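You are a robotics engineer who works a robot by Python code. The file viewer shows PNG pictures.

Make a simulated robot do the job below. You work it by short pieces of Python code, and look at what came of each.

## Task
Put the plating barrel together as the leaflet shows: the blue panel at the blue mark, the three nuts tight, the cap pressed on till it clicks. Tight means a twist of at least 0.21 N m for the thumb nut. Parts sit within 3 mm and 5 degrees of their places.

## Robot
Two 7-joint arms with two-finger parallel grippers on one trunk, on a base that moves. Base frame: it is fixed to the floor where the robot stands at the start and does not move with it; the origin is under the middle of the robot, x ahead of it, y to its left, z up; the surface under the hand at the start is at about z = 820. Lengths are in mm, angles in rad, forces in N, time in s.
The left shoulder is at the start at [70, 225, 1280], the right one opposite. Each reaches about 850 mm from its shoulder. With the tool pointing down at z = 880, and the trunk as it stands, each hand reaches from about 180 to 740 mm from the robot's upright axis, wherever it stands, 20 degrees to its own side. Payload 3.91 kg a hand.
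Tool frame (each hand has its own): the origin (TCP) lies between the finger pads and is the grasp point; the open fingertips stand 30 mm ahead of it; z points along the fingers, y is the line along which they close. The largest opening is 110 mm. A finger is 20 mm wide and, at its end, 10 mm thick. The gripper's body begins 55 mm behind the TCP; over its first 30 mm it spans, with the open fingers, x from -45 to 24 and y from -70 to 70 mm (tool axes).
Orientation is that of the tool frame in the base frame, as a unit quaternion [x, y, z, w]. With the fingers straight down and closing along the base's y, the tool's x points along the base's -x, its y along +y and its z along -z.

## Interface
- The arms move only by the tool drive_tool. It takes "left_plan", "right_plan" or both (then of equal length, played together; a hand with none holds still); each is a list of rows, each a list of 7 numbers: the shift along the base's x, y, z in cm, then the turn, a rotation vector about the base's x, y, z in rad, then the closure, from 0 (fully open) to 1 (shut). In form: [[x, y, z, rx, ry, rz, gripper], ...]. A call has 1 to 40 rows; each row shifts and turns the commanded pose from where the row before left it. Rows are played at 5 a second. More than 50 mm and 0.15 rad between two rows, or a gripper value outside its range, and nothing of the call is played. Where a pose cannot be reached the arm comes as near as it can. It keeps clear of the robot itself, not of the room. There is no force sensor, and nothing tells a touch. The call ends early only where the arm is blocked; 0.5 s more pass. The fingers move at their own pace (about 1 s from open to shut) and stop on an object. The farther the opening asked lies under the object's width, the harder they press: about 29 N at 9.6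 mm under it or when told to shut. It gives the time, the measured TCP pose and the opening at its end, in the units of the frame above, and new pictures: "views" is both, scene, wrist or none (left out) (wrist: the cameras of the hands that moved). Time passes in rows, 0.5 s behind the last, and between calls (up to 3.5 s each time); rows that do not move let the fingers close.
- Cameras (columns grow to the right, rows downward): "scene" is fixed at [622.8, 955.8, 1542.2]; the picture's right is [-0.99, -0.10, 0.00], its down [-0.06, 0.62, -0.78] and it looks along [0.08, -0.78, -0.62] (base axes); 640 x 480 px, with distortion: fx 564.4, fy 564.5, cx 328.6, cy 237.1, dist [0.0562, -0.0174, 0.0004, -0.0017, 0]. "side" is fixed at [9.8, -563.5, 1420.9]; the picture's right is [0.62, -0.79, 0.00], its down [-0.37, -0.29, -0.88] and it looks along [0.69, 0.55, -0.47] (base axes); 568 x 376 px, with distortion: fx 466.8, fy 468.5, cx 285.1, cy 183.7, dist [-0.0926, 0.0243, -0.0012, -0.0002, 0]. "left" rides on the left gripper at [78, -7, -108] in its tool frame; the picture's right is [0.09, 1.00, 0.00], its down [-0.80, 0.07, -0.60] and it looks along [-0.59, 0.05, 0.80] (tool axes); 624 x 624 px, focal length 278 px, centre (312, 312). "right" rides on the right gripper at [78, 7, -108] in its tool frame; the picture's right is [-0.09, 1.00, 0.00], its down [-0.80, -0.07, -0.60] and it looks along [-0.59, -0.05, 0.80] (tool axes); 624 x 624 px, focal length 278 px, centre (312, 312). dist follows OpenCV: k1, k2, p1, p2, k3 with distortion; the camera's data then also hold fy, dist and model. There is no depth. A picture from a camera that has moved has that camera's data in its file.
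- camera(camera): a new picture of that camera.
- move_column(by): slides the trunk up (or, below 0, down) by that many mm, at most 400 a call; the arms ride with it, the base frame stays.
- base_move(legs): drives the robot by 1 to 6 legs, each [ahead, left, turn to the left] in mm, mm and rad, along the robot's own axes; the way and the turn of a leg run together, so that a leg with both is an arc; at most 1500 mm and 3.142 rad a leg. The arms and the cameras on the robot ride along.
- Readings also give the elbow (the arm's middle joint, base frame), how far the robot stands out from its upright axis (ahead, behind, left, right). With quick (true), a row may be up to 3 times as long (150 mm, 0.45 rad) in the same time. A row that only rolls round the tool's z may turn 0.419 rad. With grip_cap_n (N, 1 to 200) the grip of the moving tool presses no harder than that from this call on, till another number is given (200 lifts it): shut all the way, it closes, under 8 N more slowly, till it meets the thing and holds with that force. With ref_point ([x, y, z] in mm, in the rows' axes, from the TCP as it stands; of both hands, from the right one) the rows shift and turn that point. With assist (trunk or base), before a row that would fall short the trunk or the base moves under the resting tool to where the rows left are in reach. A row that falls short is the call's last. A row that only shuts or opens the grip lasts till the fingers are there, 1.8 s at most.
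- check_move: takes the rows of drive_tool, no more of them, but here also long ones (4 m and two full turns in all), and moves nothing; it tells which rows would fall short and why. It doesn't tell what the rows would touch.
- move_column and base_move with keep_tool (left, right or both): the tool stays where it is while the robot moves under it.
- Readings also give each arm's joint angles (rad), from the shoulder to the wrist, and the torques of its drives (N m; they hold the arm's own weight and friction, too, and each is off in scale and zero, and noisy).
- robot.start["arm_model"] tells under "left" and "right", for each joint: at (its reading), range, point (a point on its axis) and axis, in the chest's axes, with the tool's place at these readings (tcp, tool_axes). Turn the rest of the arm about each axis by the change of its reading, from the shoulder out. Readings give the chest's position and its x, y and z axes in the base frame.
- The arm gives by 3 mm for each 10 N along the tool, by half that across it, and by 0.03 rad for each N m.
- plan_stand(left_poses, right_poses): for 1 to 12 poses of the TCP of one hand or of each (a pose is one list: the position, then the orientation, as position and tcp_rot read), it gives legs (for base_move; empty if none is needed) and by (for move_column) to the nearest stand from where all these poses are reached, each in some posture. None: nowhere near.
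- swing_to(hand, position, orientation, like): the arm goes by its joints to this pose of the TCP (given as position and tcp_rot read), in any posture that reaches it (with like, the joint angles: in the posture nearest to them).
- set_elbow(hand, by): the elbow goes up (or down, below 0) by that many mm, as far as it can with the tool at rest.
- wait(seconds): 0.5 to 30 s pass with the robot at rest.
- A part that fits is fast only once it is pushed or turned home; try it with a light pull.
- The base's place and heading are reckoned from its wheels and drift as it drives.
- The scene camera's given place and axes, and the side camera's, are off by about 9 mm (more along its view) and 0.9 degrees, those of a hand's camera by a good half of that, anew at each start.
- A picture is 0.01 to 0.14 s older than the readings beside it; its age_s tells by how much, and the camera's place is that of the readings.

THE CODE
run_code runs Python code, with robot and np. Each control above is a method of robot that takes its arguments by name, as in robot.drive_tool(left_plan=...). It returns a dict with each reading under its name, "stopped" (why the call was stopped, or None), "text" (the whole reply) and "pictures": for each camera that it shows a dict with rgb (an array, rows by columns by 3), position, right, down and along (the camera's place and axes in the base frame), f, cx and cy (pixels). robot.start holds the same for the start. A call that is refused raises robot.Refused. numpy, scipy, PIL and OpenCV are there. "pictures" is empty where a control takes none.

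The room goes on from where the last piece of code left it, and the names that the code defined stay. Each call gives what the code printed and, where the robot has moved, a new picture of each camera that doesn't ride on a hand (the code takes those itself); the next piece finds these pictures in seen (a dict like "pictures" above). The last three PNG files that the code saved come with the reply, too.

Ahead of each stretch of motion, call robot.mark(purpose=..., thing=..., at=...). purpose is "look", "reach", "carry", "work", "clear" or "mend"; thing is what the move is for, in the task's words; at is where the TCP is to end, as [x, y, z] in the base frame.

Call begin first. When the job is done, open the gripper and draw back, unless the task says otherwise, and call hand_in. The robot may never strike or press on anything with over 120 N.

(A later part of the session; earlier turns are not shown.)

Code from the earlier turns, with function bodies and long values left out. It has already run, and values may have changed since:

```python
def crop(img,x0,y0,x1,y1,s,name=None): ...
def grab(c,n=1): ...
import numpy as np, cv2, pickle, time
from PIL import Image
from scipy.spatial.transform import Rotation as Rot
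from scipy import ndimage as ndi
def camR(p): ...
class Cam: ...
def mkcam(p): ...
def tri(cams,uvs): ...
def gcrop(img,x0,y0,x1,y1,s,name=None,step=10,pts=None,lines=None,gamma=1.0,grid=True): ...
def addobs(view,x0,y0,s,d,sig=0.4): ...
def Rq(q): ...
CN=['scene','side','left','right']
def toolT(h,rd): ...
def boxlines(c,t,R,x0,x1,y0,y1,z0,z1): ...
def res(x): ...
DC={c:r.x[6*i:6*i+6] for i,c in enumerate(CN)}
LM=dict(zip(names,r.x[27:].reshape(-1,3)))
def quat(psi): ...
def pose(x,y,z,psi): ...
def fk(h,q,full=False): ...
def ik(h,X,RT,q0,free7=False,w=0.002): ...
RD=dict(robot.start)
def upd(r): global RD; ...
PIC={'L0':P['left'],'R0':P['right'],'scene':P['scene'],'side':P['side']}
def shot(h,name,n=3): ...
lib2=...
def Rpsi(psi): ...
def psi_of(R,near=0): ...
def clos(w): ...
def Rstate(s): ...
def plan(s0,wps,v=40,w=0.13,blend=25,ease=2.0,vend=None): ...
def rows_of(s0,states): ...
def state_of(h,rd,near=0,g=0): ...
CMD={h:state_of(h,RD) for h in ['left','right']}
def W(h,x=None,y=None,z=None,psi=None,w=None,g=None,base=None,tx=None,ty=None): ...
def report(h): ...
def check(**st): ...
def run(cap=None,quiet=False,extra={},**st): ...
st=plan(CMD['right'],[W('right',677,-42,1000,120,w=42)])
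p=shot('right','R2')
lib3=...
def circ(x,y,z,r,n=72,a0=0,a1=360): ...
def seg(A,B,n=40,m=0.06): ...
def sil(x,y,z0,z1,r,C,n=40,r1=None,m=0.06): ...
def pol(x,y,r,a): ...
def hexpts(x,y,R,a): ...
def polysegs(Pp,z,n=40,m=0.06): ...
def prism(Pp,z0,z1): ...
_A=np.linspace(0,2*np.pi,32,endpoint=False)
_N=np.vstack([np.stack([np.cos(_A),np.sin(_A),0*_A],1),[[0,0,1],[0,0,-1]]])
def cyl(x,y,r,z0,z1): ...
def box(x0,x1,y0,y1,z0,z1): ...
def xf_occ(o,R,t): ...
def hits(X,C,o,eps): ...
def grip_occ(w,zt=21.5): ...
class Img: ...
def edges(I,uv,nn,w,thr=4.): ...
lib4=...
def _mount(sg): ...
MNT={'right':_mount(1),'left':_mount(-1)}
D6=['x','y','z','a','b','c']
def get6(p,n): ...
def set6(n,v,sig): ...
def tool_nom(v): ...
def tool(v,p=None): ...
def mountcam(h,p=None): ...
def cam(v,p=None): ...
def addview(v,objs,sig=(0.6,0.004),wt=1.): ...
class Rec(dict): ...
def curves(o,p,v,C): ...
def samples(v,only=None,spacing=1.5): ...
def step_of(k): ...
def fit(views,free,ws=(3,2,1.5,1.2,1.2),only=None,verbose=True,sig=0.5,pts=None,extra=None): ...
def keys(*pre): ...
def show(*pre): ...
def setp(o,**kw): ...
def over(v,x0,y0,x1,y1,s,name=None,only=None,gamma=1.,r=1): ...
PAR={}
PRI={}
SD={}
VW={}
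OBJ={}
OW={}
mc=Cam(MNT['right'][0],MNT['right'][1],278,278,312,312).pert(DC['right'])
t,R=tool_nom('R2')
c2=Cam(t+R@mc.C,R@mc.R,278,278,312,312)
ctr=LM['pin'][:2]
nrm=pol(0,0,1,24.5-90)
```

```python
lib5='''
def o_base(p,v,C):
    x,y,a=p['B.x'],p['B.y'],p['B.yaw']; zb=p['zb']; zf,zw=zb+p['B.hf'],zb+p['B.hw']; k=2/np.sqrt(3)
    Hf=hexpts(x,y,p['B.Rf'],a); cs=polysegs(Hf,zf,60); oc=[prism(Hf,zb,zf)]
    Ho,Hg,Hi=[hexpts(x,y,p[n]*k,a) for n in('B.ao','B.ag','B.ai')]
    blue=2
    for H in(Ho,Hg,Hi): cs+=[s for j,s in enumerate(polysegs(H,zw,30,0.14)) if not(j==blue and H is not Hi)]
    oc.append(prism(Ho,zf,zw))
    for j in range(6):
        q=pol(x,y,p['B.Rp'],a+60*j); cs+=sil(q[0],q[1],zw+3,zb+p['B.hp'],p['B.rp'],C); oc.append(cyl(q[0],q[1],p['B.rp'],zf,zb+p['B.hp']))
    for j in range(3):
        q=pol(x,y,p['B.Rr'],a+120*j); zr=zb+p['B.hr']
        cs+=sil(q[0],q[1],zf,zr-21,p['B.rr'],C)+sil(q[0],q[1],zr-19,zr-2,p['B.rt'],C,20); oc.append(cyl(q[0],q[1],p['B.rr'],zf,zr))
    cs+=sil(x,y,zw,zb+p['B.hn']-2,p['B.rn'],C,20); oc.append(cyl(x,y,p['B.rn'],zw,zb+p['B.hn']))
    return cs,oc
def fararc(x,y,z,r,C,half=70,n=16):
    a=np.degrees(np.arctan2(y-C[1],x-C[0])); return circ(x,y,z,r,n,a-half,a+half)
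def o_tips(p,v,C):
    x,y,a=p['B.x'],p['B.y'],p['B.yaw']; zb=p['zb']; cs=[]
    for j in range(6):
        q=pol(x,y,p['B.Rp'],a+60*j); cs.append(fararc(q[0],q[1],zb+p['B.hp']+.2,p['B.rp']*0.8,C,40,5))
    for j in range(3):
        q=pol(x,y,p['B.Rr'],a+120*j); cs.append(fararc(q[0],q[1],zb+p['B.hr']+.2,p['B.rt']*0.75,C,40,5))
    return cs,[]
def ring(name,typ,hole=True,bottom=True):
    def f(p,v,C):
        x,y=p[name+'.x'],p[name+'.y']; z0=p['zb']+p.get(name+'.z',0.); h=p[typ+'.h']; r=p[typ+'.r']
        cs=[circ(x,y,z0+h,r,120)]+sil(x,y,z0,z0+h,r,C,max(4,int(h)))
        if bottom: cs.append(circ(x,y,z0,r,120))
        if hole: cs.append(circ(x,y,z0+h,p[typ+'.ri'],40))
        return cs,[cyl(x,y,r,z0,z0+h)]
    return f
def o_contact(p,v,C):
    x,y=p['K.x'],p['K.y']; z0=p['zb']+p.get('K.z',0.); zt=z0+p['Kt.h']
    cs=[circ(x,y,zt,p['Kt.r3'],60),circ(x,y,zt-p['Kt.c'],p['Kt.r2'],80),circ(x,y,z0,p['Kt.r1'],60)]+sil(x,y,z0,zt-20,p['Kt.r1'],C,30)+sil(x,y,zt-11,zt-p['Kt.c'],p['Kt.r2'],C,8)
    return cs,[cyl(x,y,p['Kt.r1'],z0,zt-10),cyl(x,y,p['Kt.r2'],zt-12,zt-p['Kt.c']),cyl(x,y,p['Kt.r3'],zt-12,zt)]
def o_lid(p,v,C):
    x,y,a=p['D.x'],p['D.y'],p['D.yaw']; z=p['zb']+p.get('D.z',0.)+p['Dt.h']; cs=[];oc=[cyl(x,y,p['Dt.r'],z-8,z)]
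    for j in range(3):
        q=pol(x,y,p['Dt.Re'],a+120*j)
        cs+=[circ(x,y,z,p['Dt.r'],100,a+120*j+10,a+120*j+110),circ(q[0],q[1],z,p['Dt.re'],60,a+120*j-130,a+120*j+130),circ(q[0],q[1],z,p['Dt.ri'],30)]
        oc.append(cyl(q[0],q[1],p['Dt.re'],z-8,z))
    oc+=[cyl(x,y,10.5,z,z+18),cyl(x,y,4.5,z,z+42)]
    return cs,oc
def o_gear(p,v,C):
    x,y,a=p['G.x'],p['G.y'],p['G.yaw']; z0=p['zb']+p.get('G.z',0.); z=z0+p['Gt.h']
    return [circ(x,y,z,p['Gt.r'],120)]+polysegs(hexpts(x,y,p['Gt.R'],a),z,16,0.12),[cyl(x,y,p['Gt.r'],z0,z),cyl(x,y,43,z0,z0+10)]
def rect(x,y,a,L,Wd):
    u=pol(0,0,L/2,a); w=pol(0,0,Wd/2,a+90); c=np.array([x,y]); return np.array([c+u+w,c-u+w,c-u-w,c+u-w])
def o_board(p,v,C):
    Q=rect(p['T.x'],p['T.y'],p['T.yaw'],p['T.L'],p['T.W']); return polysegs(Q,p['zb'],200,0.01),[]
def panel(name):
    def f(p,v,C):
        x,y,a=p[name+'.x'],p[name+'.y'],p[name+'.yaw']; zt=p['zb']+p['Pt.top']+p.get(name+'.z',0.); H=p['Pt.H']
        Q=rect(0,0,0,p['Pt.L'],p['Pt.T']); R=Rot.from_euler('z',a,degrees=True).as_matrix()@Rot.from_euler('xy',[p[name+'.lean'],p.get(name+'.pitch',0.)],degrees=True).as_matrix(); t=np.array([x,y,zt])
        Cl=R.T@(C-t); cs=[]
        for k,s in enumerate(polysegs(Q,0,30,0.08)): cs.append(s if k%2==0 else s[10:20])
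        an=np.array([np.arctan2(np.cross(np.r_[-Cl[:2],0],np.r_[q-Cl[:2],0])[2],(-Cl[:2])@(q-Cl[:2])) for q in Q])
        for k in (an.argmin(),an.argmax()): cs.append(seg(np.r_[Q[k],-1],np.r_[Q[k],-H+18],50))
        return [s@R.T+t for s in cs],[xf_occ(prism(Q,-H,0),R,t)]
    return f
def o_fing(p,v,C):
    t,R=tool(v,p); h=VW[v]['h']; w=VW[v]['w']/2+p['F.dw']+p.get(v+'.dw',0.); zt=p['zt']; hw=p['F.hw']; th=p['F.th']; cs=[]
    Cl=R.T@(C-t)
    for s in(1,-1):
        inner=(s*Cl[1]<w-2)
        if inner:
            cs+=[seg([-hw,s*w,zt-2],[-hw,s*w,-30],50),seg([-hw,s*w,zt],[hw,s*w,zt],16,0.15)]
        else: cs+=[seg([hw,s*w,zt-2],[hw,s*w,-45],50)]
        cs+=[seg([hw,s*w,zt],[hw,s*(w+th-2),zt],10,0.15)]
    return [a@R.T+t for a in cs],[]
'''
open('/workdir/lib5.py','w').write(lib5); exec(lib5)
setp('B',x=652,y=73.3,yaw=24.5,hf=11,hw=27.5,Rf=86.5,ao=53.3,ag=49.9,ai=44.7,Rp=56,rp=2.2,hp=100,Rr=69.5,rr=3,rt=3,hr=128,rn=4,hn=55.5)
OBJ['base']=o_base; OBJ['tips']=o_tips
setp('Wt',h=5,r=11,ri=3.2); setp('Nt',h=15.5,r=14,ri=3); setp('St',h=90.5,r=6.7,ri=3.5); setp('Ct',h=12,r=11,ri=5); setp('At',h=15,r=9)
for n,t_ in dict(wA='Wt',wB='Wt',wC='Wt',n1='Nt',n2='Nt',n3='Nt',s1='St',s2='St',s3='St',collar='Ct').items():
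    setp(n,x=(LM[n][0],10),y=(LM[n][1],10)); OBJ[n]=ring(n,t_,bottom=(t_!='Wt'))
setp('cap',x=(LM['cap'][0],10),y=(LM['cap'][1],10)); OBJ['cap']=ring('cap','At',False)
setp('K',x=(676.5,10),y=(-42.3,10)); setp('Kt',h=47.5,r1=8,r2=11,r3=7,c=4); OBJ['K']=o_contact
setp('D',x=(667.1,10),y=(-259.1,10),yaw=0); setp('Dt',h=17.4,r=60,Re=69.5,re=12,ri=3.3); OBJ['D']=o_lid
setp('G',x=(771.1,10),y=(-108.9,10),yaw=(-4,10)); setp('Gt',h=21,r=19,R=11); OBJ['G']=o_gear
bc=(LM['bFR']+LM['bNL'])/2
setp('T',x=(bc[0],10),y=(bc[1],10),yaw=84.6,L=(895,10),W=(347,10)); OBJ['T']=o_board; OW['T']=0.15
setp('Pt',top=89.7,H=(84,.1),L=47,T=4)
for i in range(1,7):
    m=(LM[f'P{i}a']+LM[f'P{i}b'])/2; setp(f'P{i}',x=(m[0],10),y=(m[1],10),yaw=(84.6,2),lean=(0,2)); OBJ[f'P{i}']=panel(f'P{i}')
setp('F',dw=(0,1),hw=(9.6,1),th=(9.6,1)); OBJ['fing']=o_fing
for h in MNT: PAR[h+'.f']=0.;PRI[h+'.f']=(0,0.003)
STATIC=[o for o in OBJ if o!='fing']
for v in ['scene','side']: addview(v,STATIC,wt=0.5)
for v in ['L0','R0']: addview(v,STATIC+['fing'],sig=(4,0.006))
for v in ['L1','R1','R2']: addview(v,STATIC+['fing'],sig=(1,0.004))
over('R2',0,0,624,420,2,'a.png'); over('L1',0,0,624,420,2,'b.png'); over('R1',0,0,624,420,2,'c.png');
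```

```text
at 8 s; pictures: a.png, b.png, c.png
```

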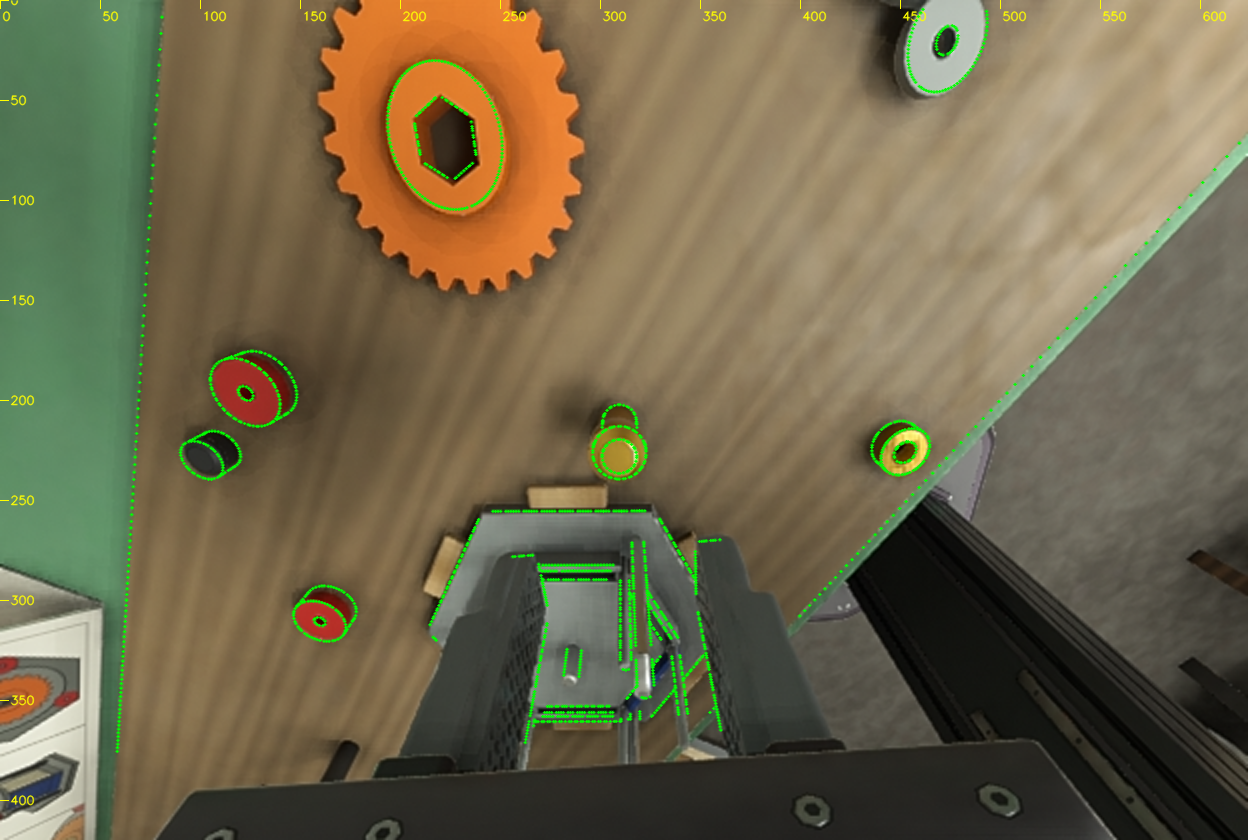

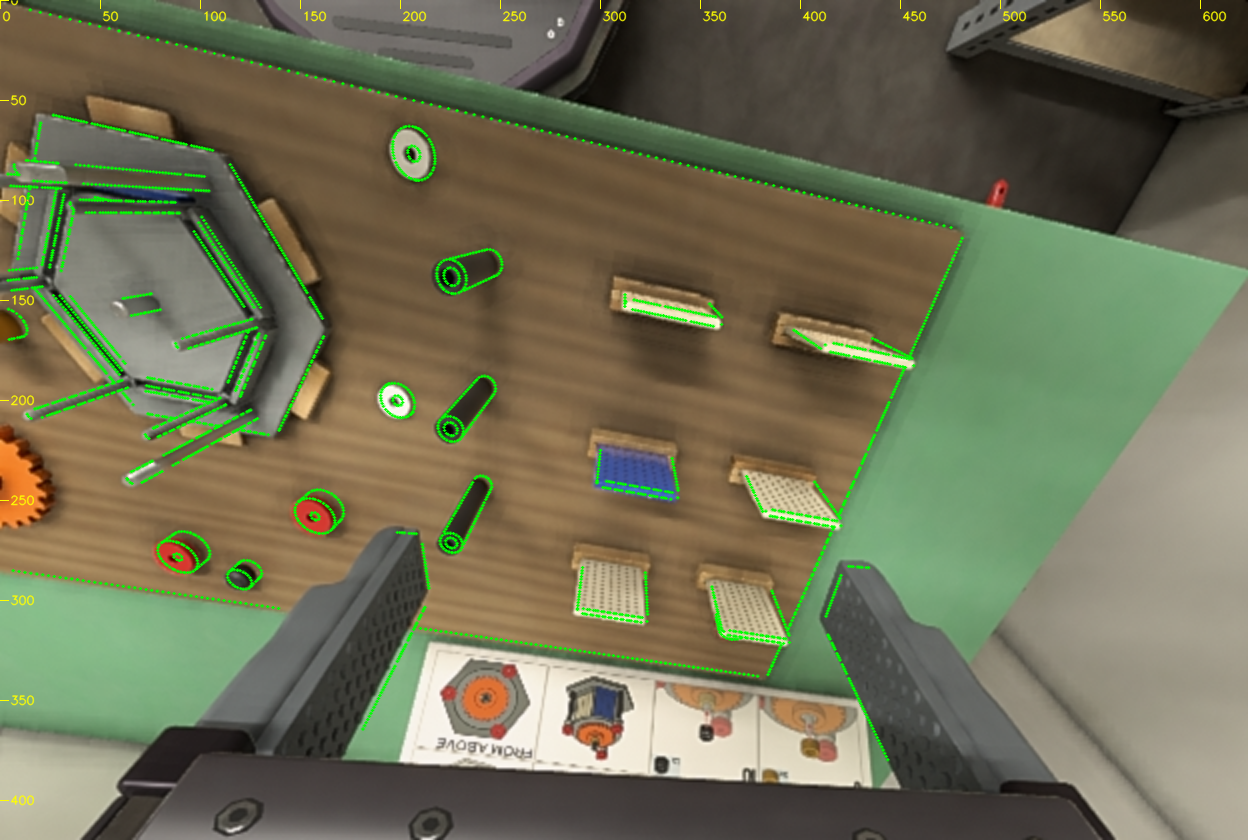

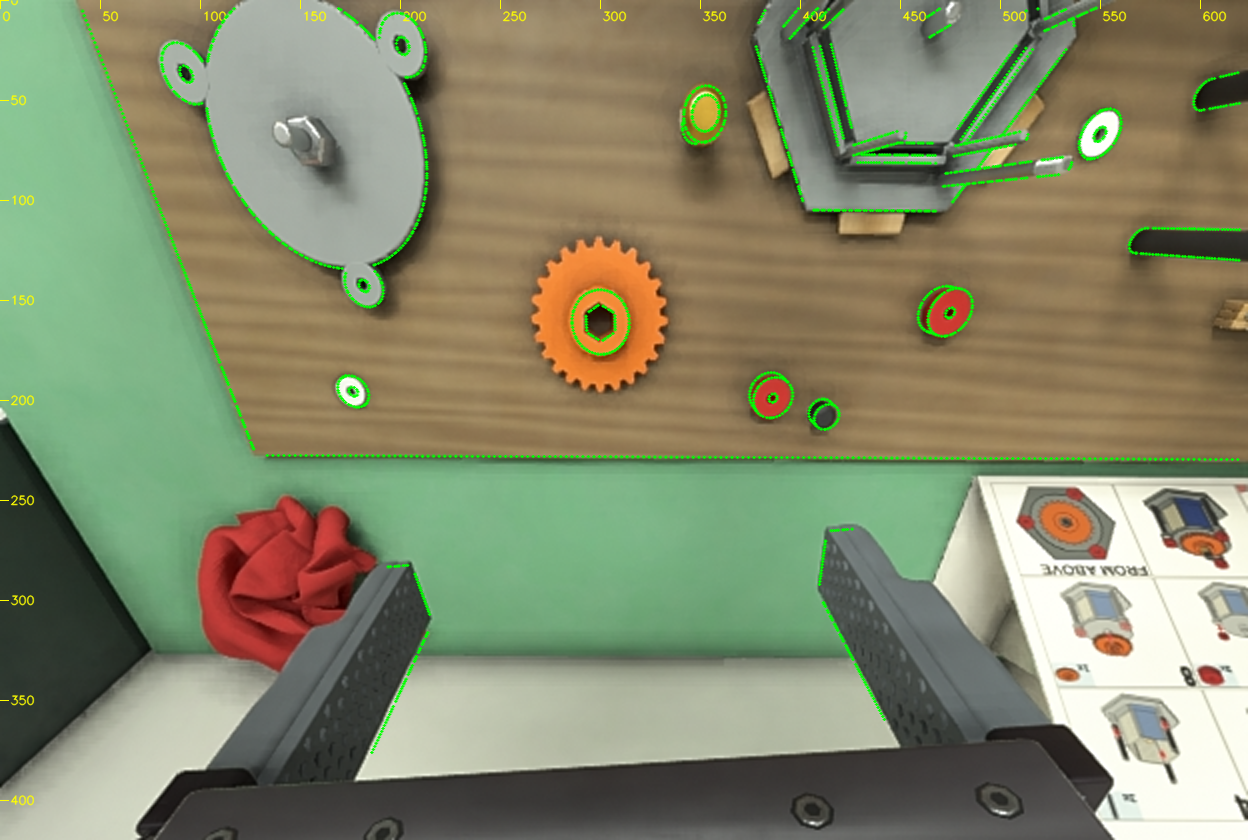

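```python
def ring(name,typ,hole=True,bottom=True):
    def f(p,v,C):
        x,y=p[name+'.x'],p[name+'.y']; zt=p['zb']+p.get(name+'.z',0.)+p[typ+'.h']; r=p[typ+'.r']
        t=p[typ+'.t'] if typ=='Nt' else p[typ+'.h']; z0=zt-t
        cs=[circ(x,y,zt,r,120)]+sil(x,y,z0,zt,r,C,60 if typ=='St' else 10)
        if bottom: cs.append(circ(x,y,z0,r,120))
        if hole: cs.append(circ(x,y,zt,p[typ+'.ri'],40))
        return cs,[cyl(x,y,r,z0,zt)]
    return f
setp('Nt',t=10)
for n,t_ in dict(wA='Wt',wB='Wt',wC='Wt',n1='Nt',n2='Nt',n3='Nt',s1='St',s2='St',s3='St',collar='Ct').items(): OBJ[n]=ring(n,t_,bottom=(t_!='Wt'))
OBJ['cap']=ring('cap','At',False)
VS=['scene','side','L0','R0','L1','R1','R2']
t0=time.time()
for v in ['L1','R1','R2']: fit([v],keys(v),ws=(3,2.5))
fit(VS,list(PAR),ws=(2.5,2,1.5,1.2,1.2)); print(time.time()-t0)
def showall():
    print('zb',PAR['zb'],SD['zb'],'zt',PAR['zt'],SD['zt'])
    show(*sorted({k.split('.')[0] for k in PAR if '.' in k}))
showall()
over('R2',80,140,480,400,3.4,'a.png'); over('L1',0,40,260,310,4.6,'b.png'); over('R0',400,150,624,350,5,'c.png');
```

```text
L1: n=2742 med=0.39
R1: n=2071 med=0.46
R2: n=1679 med=0.51
scene: n=2398 med=0.14 | side: n=1922 med=0.21 | L0: n=935 med=0.17 | R0: n=2129 med=0.11 | L1: n=2682 med=0.14 | R1: n=2060 med=0.12 | R2: n=1604 med=0.14
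15.095584392547607
zb 840.3428162867996 2.066332525611339 zt 22.848176909233104 1.838320905149068
At h=12.86(0.20) r=8.66(0.06)
B x=652.03(0.55) y=74.14(0.55) yaw=24.47(0.09) hf=10.95(0.12) hw=27.84(0.13) Rf=86.51(0.19) ao=53.87(0.12) ag=50.18(0.11) ai=44.81(0.10) Rp=55.92(0.13) rp=2.52(0.03) hp=99.10(0.29) Rr=69.37(0.16) rr=2.91(0.03) rt=2.82(0.05) hr=128.44(0.37) rn=3.86(0.09) hn=55.50(3.00)
Ct h=11.74(0.19) r=10.74(0.06) ri=5.11(0.10)
D x=666.04(0.77) y=-260.06(0.89) yaw=-0.06(0.10)
Dt h=15.79(0.19) r=59.65(0.14) Re=69.45(0.17) re=12.41(0.04) ri=3.47(0.05)
F dw=0.80(0.05) hw=9.75(0.04) th=9.60(1.00)
G x=770.75(0.66) y=-109.49(0.66) yaw=-6.06(0.73)
Gt h=20.06(0.27) r=19.98(0.06) R=11.81(0.05)
K x=676.75(0.58) y=-41.98(0.59)
Kt h=48.77(0.34) r1=8.79(0.09) r2=11.90(0.06) r3=7.21(0.07) c=4.4408(0.3434)
L0 x=-0.85(1.04) y=-1.01(0.89) z=0.80(0.71) a=-0.0012(0.0013) b=-0.0009(0.0023) c=-0.0011(0.0019)
L1 x=0.02(0.70) y=0.16(0.82) z=-1.63(0.59) a=0.0004(0.0012) b=-0.0013(0.0019) c=-0.0000(0.0018)
Nt h=14.75(0.15) r=13.56(0.05) ri=3.09(0.08) t=9.01(0.18)
P1 x=626.06(0.72) y=362.51(0.90) yaw=84.52(0.24) lean=-2.58(0.25)
P2 x=715.65(0.73) y=353.81(0.87) yaw=84.67(0.40) lean=-2.24(0.44)
P3 x=804.86(0.80) y=345.10(0.86) yaw=84.36(0.41) lean=-2.60(0.35)
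P4 x=635.72(0.83) y=462.15(1.09) yaw=84.54(0.20) lean=-2.52(0.17)
P5 x=725.20(0.84) y=453.35(1.06) yaw=84.10(0.28) lean=-2.56(0.27)
P6 x=814.59(0.91) y=444.71(1.04) yaw=84.13(0.35) lean=-2.76(0.33)
Pt top=89.59(0.31) H=84.00(0.10) L=47.24(0.18) T=4.07(0.06)
R0 x=-2.22(0.85) y=0.30(0.79) z=0.59(0.64) a=-0.0010(0.0010) b=-0.0021(0.0017) c=-0.0017(0.0017)
R1 x=0.11(0.63) y=0.50(0.65) z=0.04(0.60) a=0.0002(0.0010) b=-0.0007(0.0017) c=0.0011(0.0017)
R2 x=0.06(0.59) y=-0.67(0.66) z=1.39(0.61) a=0.0001(0.0016) b=0.0013(0.0012) c=-0.0003(0.0017)
St h=90.65(0.27) r=6.60(0.03) ri=3.21(0.08)
T x=711.49(0.57) y=68.33(0.58) yaw=84.45(0.09) L=898.40(2.02) W=349.03(0.79)
Wt h=4.86(0.14) r=10.16(0.05) ri=2.99(0.08)
cap x=849.18(0.69) y=49.25(0.60)
collar x=549.06(0.67) y=-88.47(0.68)
left x=-1.28(0.26) y=-1.42(1.11) z=-0.97(1.49) a=0.0015(0.0018) b=-0.0022(0.0016) c=0.0049(0.0006) f=0.0017(0.0010)
n1 x=787.28(0.62) y=123.34(0.59)
n2 x=831.34(0.67) y=8.96(0.60)
n3 x=859.28(0.99) y=450.85(1.10)
right x=1.71(0.18) y=-0.25(1.11) z=-3.26(1.49) a=0.0059(0.0016) b=-0.0003(0.0011) c=0.0040(0.0005) f=0.0012(0.0008)
s1 x=619.80(0.63) y=257.72(0.72)
s2 x=689.46(0.62) y=251.04(0.70)
s3 x=759.06(0.65) y=244.33(0.69)
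scene x=5.67(1.64) y=-8.02(1.77) z=-0.65(2.48) a=-0.0090(0.0006) b=0.0003(0.0014) c=0.0009(0.0013)
side x=-1.17(1.82) y=-2.81(2.15) z=-1.60(2.33) a=-0.0019(0.0012) b=0.0040(0.0016) c=0.0079(0.0010)
wA x=801.05(0.87) y=-297.75(1.00)
wB x=573.56(0.63) y=221.48(0.70)
wC x=702.16(0.59) y=192.98(0.63)
at 8 s; pictures: a.png, b.png, c.png
```

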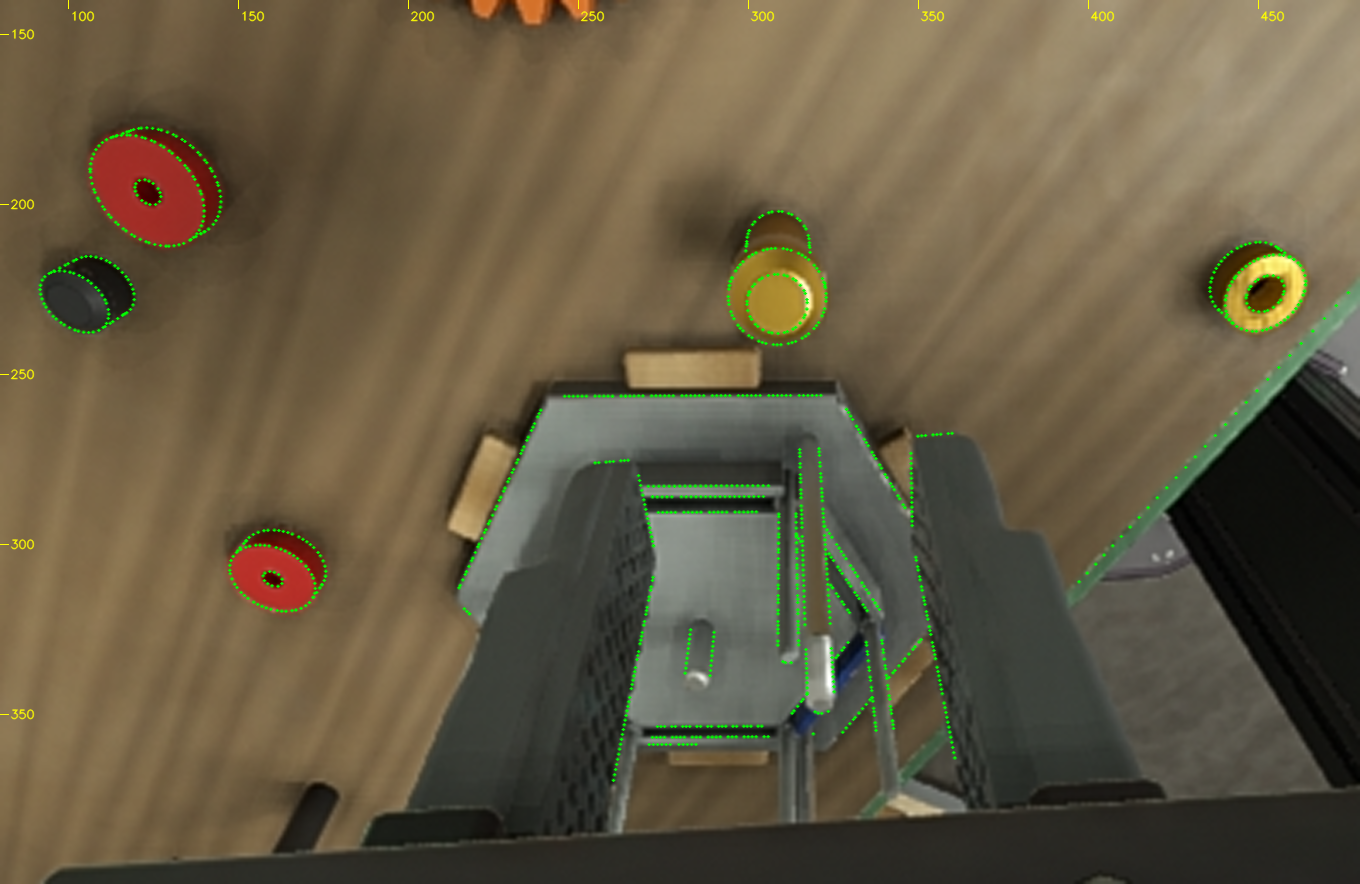

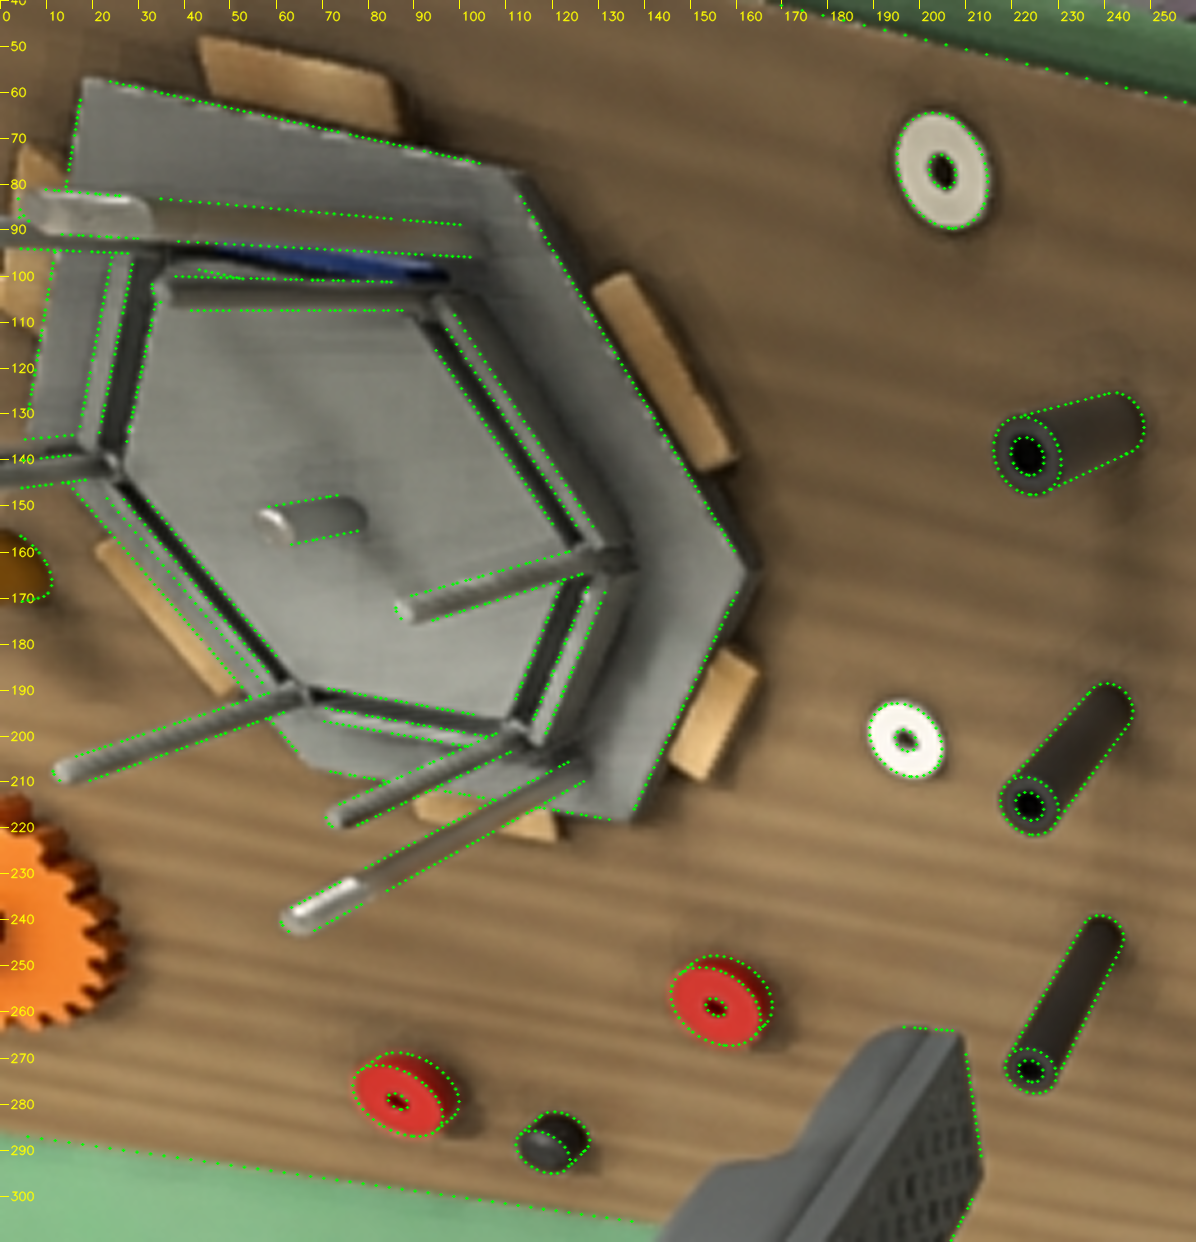

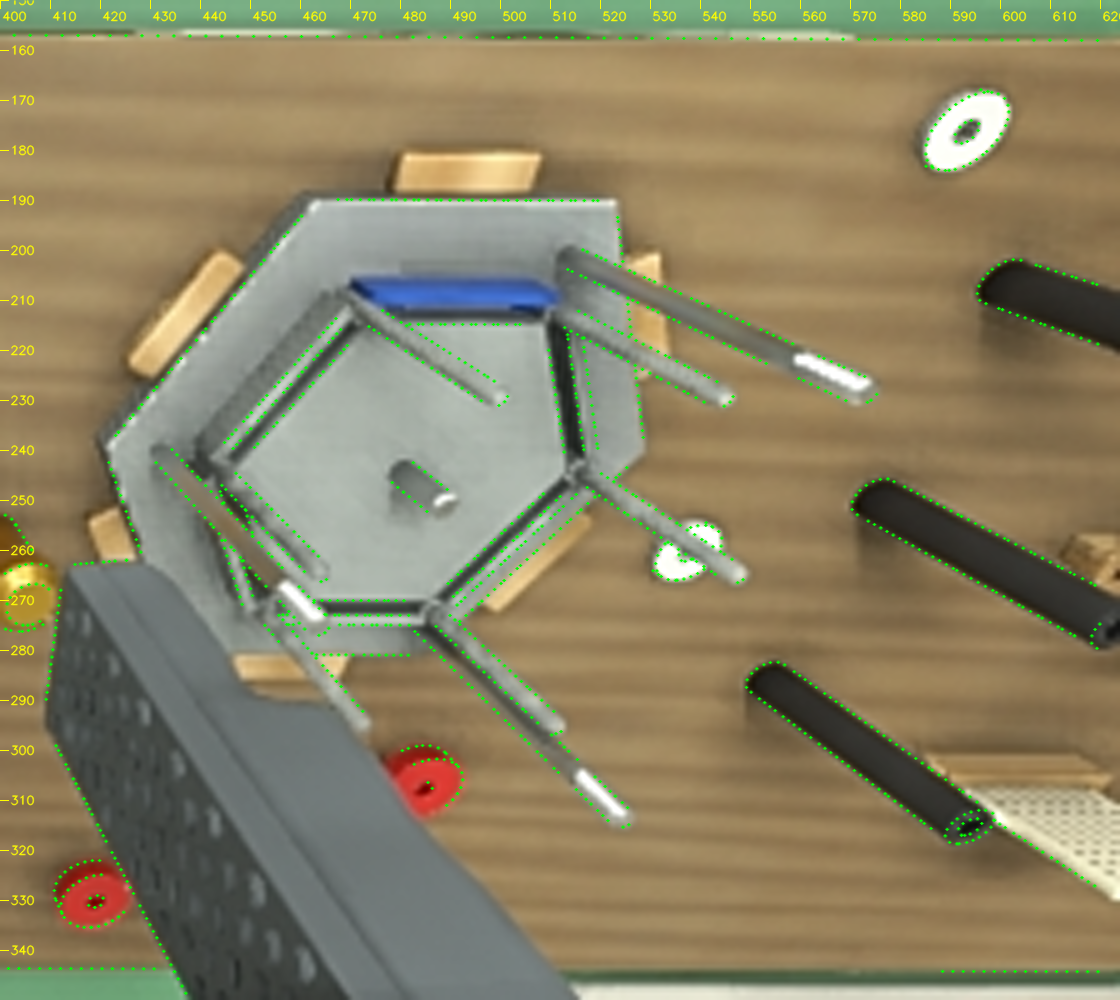

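```python
def est(v,near=None):
    h=VW[v]['h']; t,R=tool(v); ps=psi_of(R,CMD[h][3] if near is None else near); rv=Rot.from_matrix(R@Rpsi(ps).T).as_rotvec()
    return np.r_[t,ps,rv[0],rv[1]]
ERR={}
def seterr(v):
    h=VW[v]['h']; e=est(v)-CMD[h][:6]; ERR[h]=e; m=state_of(h,RD,CMD[h][3])[:6]
    print(v,'est',est(v)[:4].round(2),est(v)[4:].round(4),'| est-cmd',e[:4].round(2),e[4:].round(4),'| est-read',(est(v)-m)[:4].round(2),'| est-campose',get6(PAR,v)[:3].round(2))
seterr('R2')
e=ERR['right']
tgt=W('right',PAR['K.x']-e[0],PAR['K.y']-e[1],896-e[2])
run(right=plan(CMD['right'],[tgt],v=30))
p=shot('right','R3'); addview('R3',STATIC+['fing'],sig=(1,0.004))
fit(['R3'],keys('R3'),ws=(4,3,2,1.2,1.2)); seterr('R3')
over('R3',0,0,624,420,2,'a.png'); gcrop(p['rgb'],240,220,390,390,7,'b.png');
```

```text
R2 est [ 675.79  -41.16 1001.29  119.66] [-0.003  0.002] | est-cmd [-1.21  0.84  1.29 -0.34] [-0.003  0.002] | est-read [0.59 0.74 1.19 0.07] | est-campose [ 0.06 -0.67  1.39]
right cmd [677.96 -42.82 894.71 120.  ] meas-cmd [-1.16 -2.48  0.09 -0.41] tilt [-0.004  0.002] w 42.1 
   q [1.772, 0.48, -2.238, 1.873, -0.977, 0.009, 0.819] tq [15.58, -0.2, 7.44, -0.82, -0.12, -0.05, 0.1] chest z 1277.5
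R3: n=852 med=0.22
R3 est [676.9  -43.74 894.76 119.67] [-0.003  0.004] | est-cmd [-1.06 -0.92  0.05 -0.33] [-0.003  0.004] | est-read [ 0.1   1.56 -0.04  0.09] | est-campose [0.59 0.28 0.02]
at 10 s; pictures: scene, side, a.png, b.png
```

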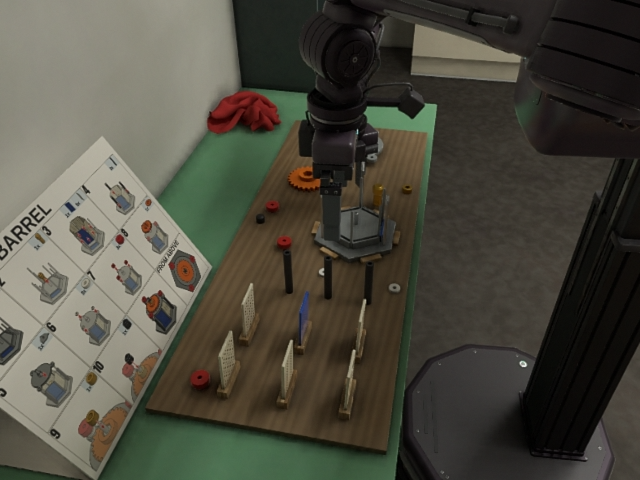

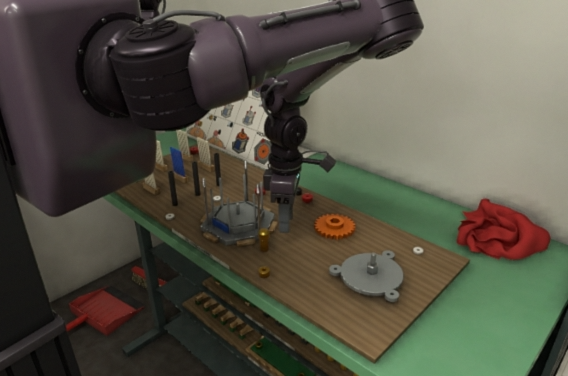

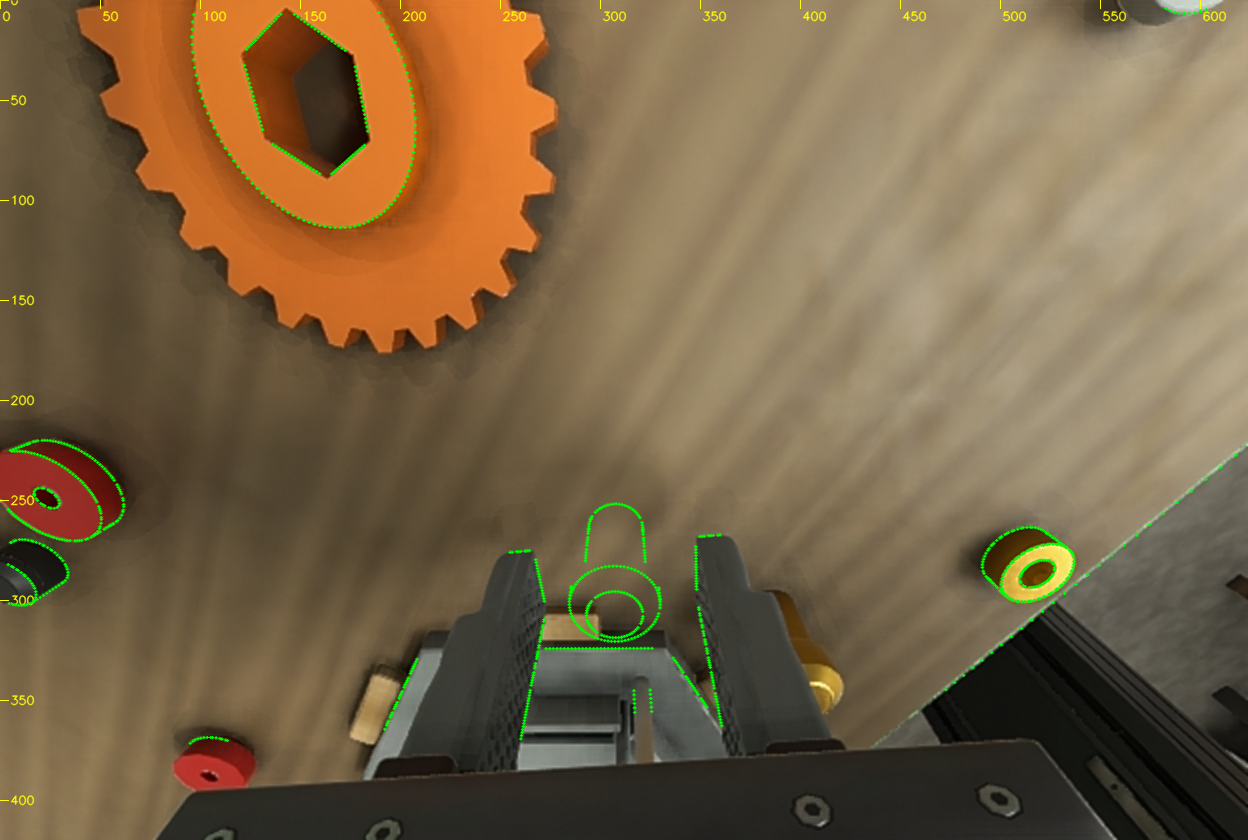

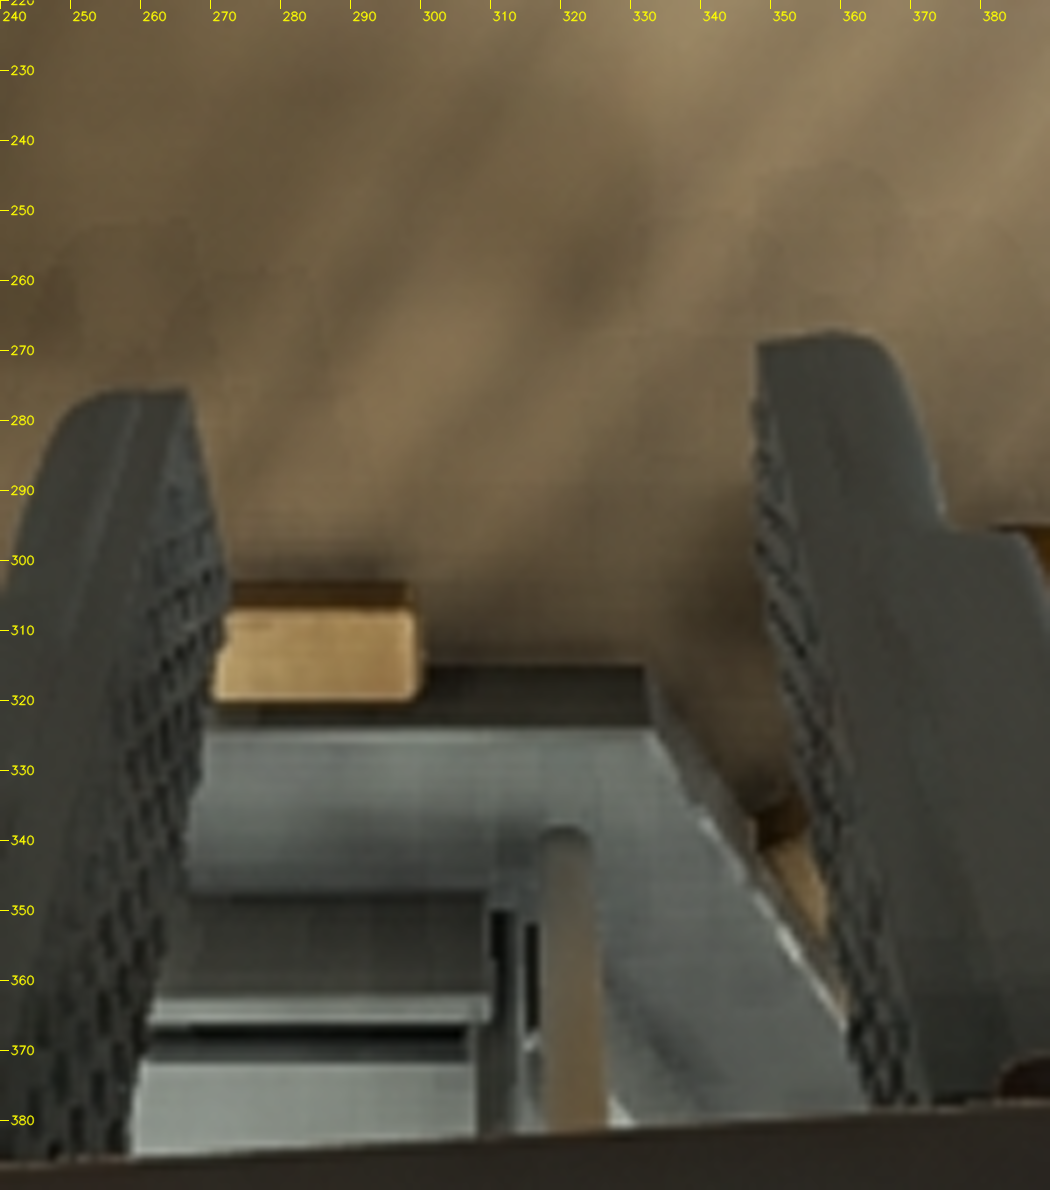

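```python
def fixshot(c,name,objs,n=3):
    p=grab(c,n); p.pop('raw'); p['h']=c; PIC[name]=p; addview(name,objs,wt=0.5); return p
fixshot('scene','S3',STATIC); fixshot('side','D3',STATIC)
X,e=tri([cam('S3'),cam('D3')],[(379,186),(263.5,231)]); print(X,e)
setp('K2',x=(X[0],10),y=(X[1],10))
def contact(name):
    def f(p,v,C):
        x,y=p[name+'.x'],p[name+'.y']; z0=p['zb']+p.get(name+'.z',0.); zt=z0+p['Kt.h']
        cs=[circ(x,y,zt,p['Kt.r3'],60),circ(x,y,zt-p['Kt.c'],p['Kt.r2'],80),circ(x,y,z0,p['Kt.r1'],60)]+sil(x,y,z0,zt-20,p['Kt.r1'],C,30)+sil(x,y,zt-11,zt-p['Kt.c'],p['Kt.r2'],C,8)
        return cs,[cyl(x,y,p['Kt.r1'],z0,zt-10),cyl(x,y,p['Kt.r2'],zt-12,zt-p['Kt.c']),cyl(x,y,p['Kt.r3'],zt-12,zt)]
    return f
OBJ['K2']=contact('K2')
STATIC=[o if o!='K' else 'K2' for o in STATIC]
for v in ['S3','D3','R3']: VW[v]['objs']=[o if o!='K' else 'K2' for o in VW[v]['objs']]
fit(['S3','D3','R3'],keys('K2'),only=['K2'],ws=(2,1.5,1.2)); show('K2')
over('S3',180,110,440,430,3.6,'a.png',r=0.6); over('D3',150,140,440,320,4.5,'b.png',r=0.7)
gcrop(PIC['D3']['rgb'],230,160,330,290,9,'c.png',gamma=0.7);
```

```text
[611.827 -35.225 887.513] [-0.128 -0.118 -0.129  0.111]
S3: n=48 med=0.21 | D3: n=49 med=0.19 | R3: n=55 med=0.22
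K2 x=613.24(0.13) y=-35.53(0.09)
at 10 s; pictures: a.png, b.png, c.png
```

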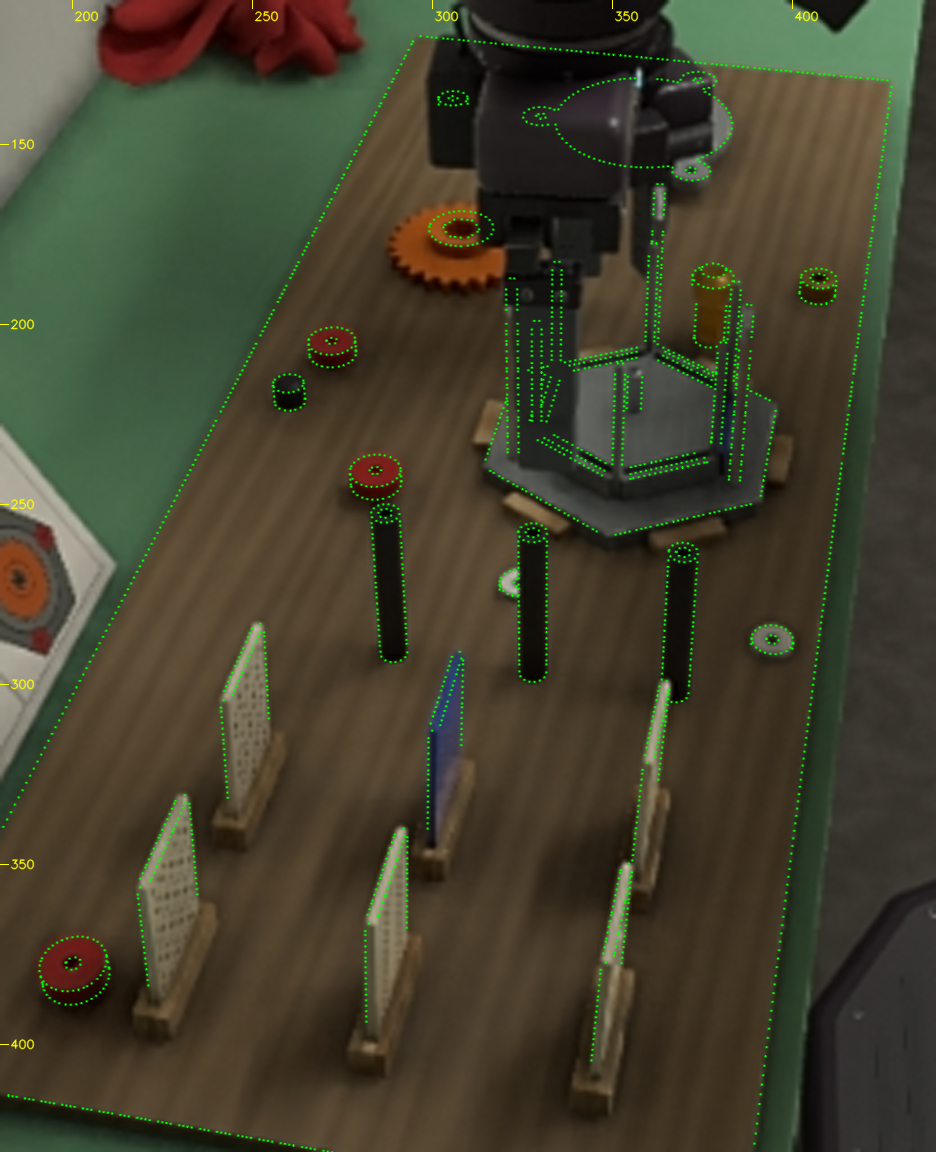

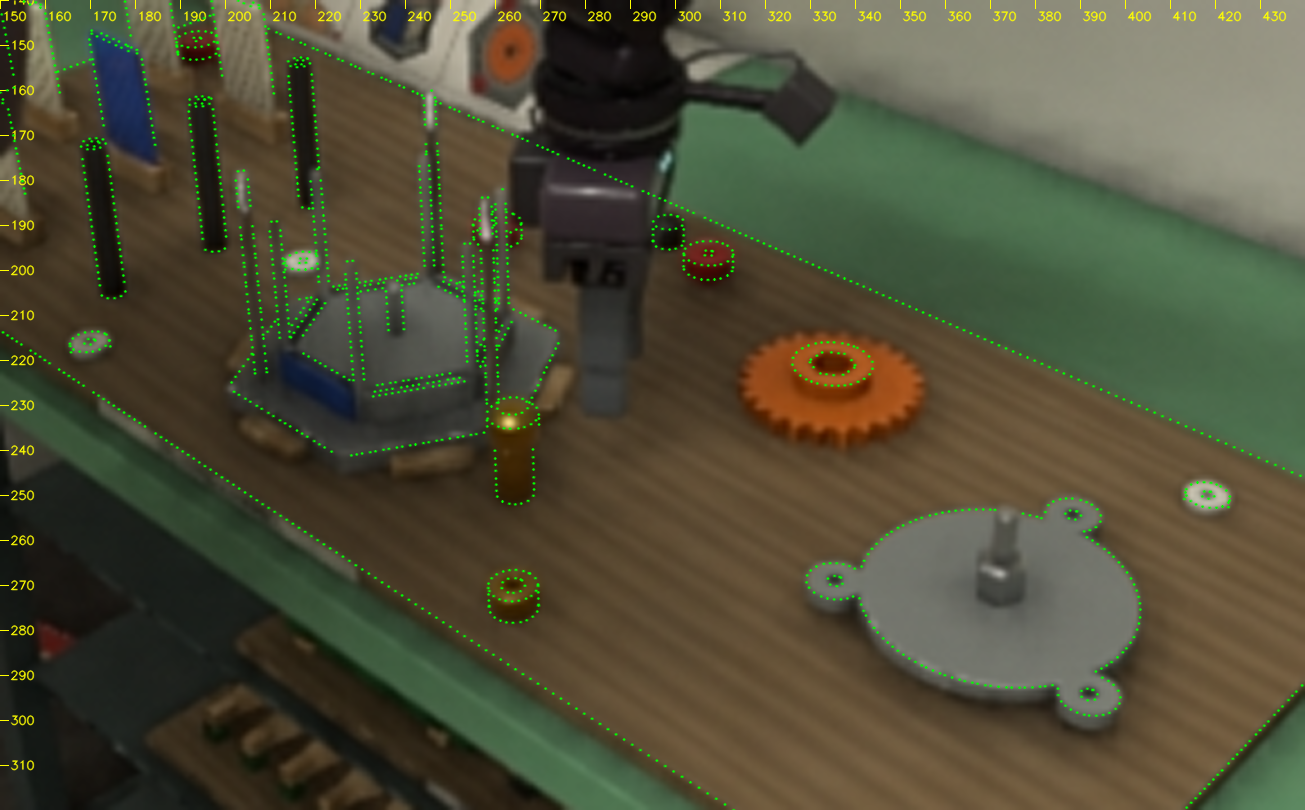

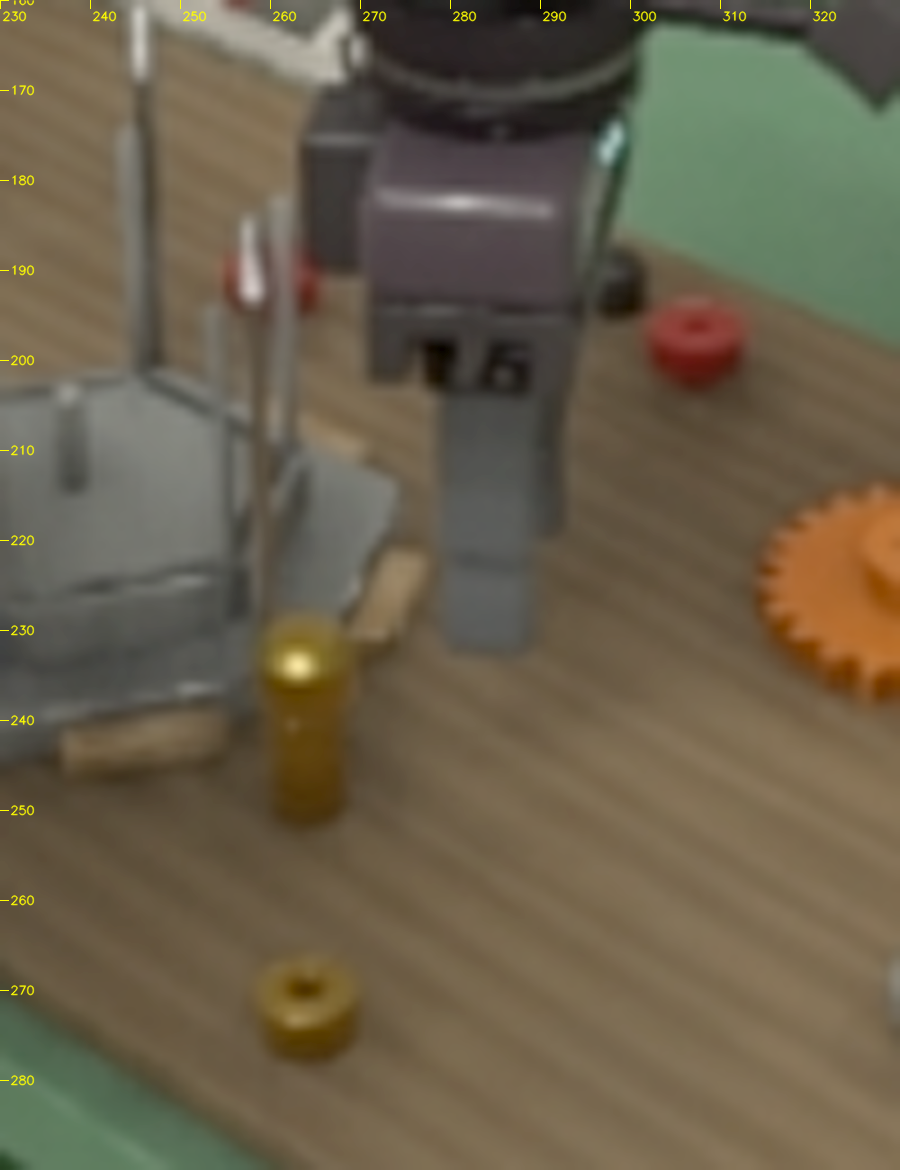

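```python
e=ERR['right']; kx,ky=PAR['K2.x']-e[0],PAR['K2.y']-e[1]
robot.mark(purpose='mend',thing='brass contact',at=[613,-35,896])
st=plan(CMD['right'],[W('right',z=932),W('right',645,-62,935,160),W('right',kx,ky,932,195),W('right',kx,ky,896,195)],v=30,blend=[12,25,12])
check(right=st); run(right=st)
def look(h,name,objs=None,ws=(4,3,2,1.2,1.2),free=[],n=3):
    shot(h,name,n); addview(name,(STATIC if objs is None else objs)+['fing'],sig=(1,0.004))
    fit([name],keys(name),ws=ws[:2],verbose=False); fit([name],keys(name)+free,ws=ws[2:]); seterr(name)
look('right','R4')
over('R4',0,0,624,420,2,'a.png'); over('R4',240,220,390,390,7,'b.png');
```

```text
every row is in reach
right cmd [614.3  -34.61 896.   195.  ] meas-cmd [-3.4   0.31  1.1  -0.3 ] tilt [ 0.002 -0.002] w 42.1 
   q [1.747, 0.511, -2.206, 2.079, -1.012, -0.124, -0.346] tq [13.74, -0.84, 7.52, -0.67, -0.26, 0.0, 0.11] chest z 1278.7
R4: n=1340 med=0.27
R4 est [612.01 -33.83 897.11 194.9 ] [-0.    -0.004] | est-cmd [-2.29  0.78  1.11 -0.1 ] [-0.    -0.004] | est-read [1.11 0.47 0.01 0.2 ] | est-campose [ 0.21 -0.57  0.4 ]
at 13 s; pictures: scene, side, a.png, b.png
```

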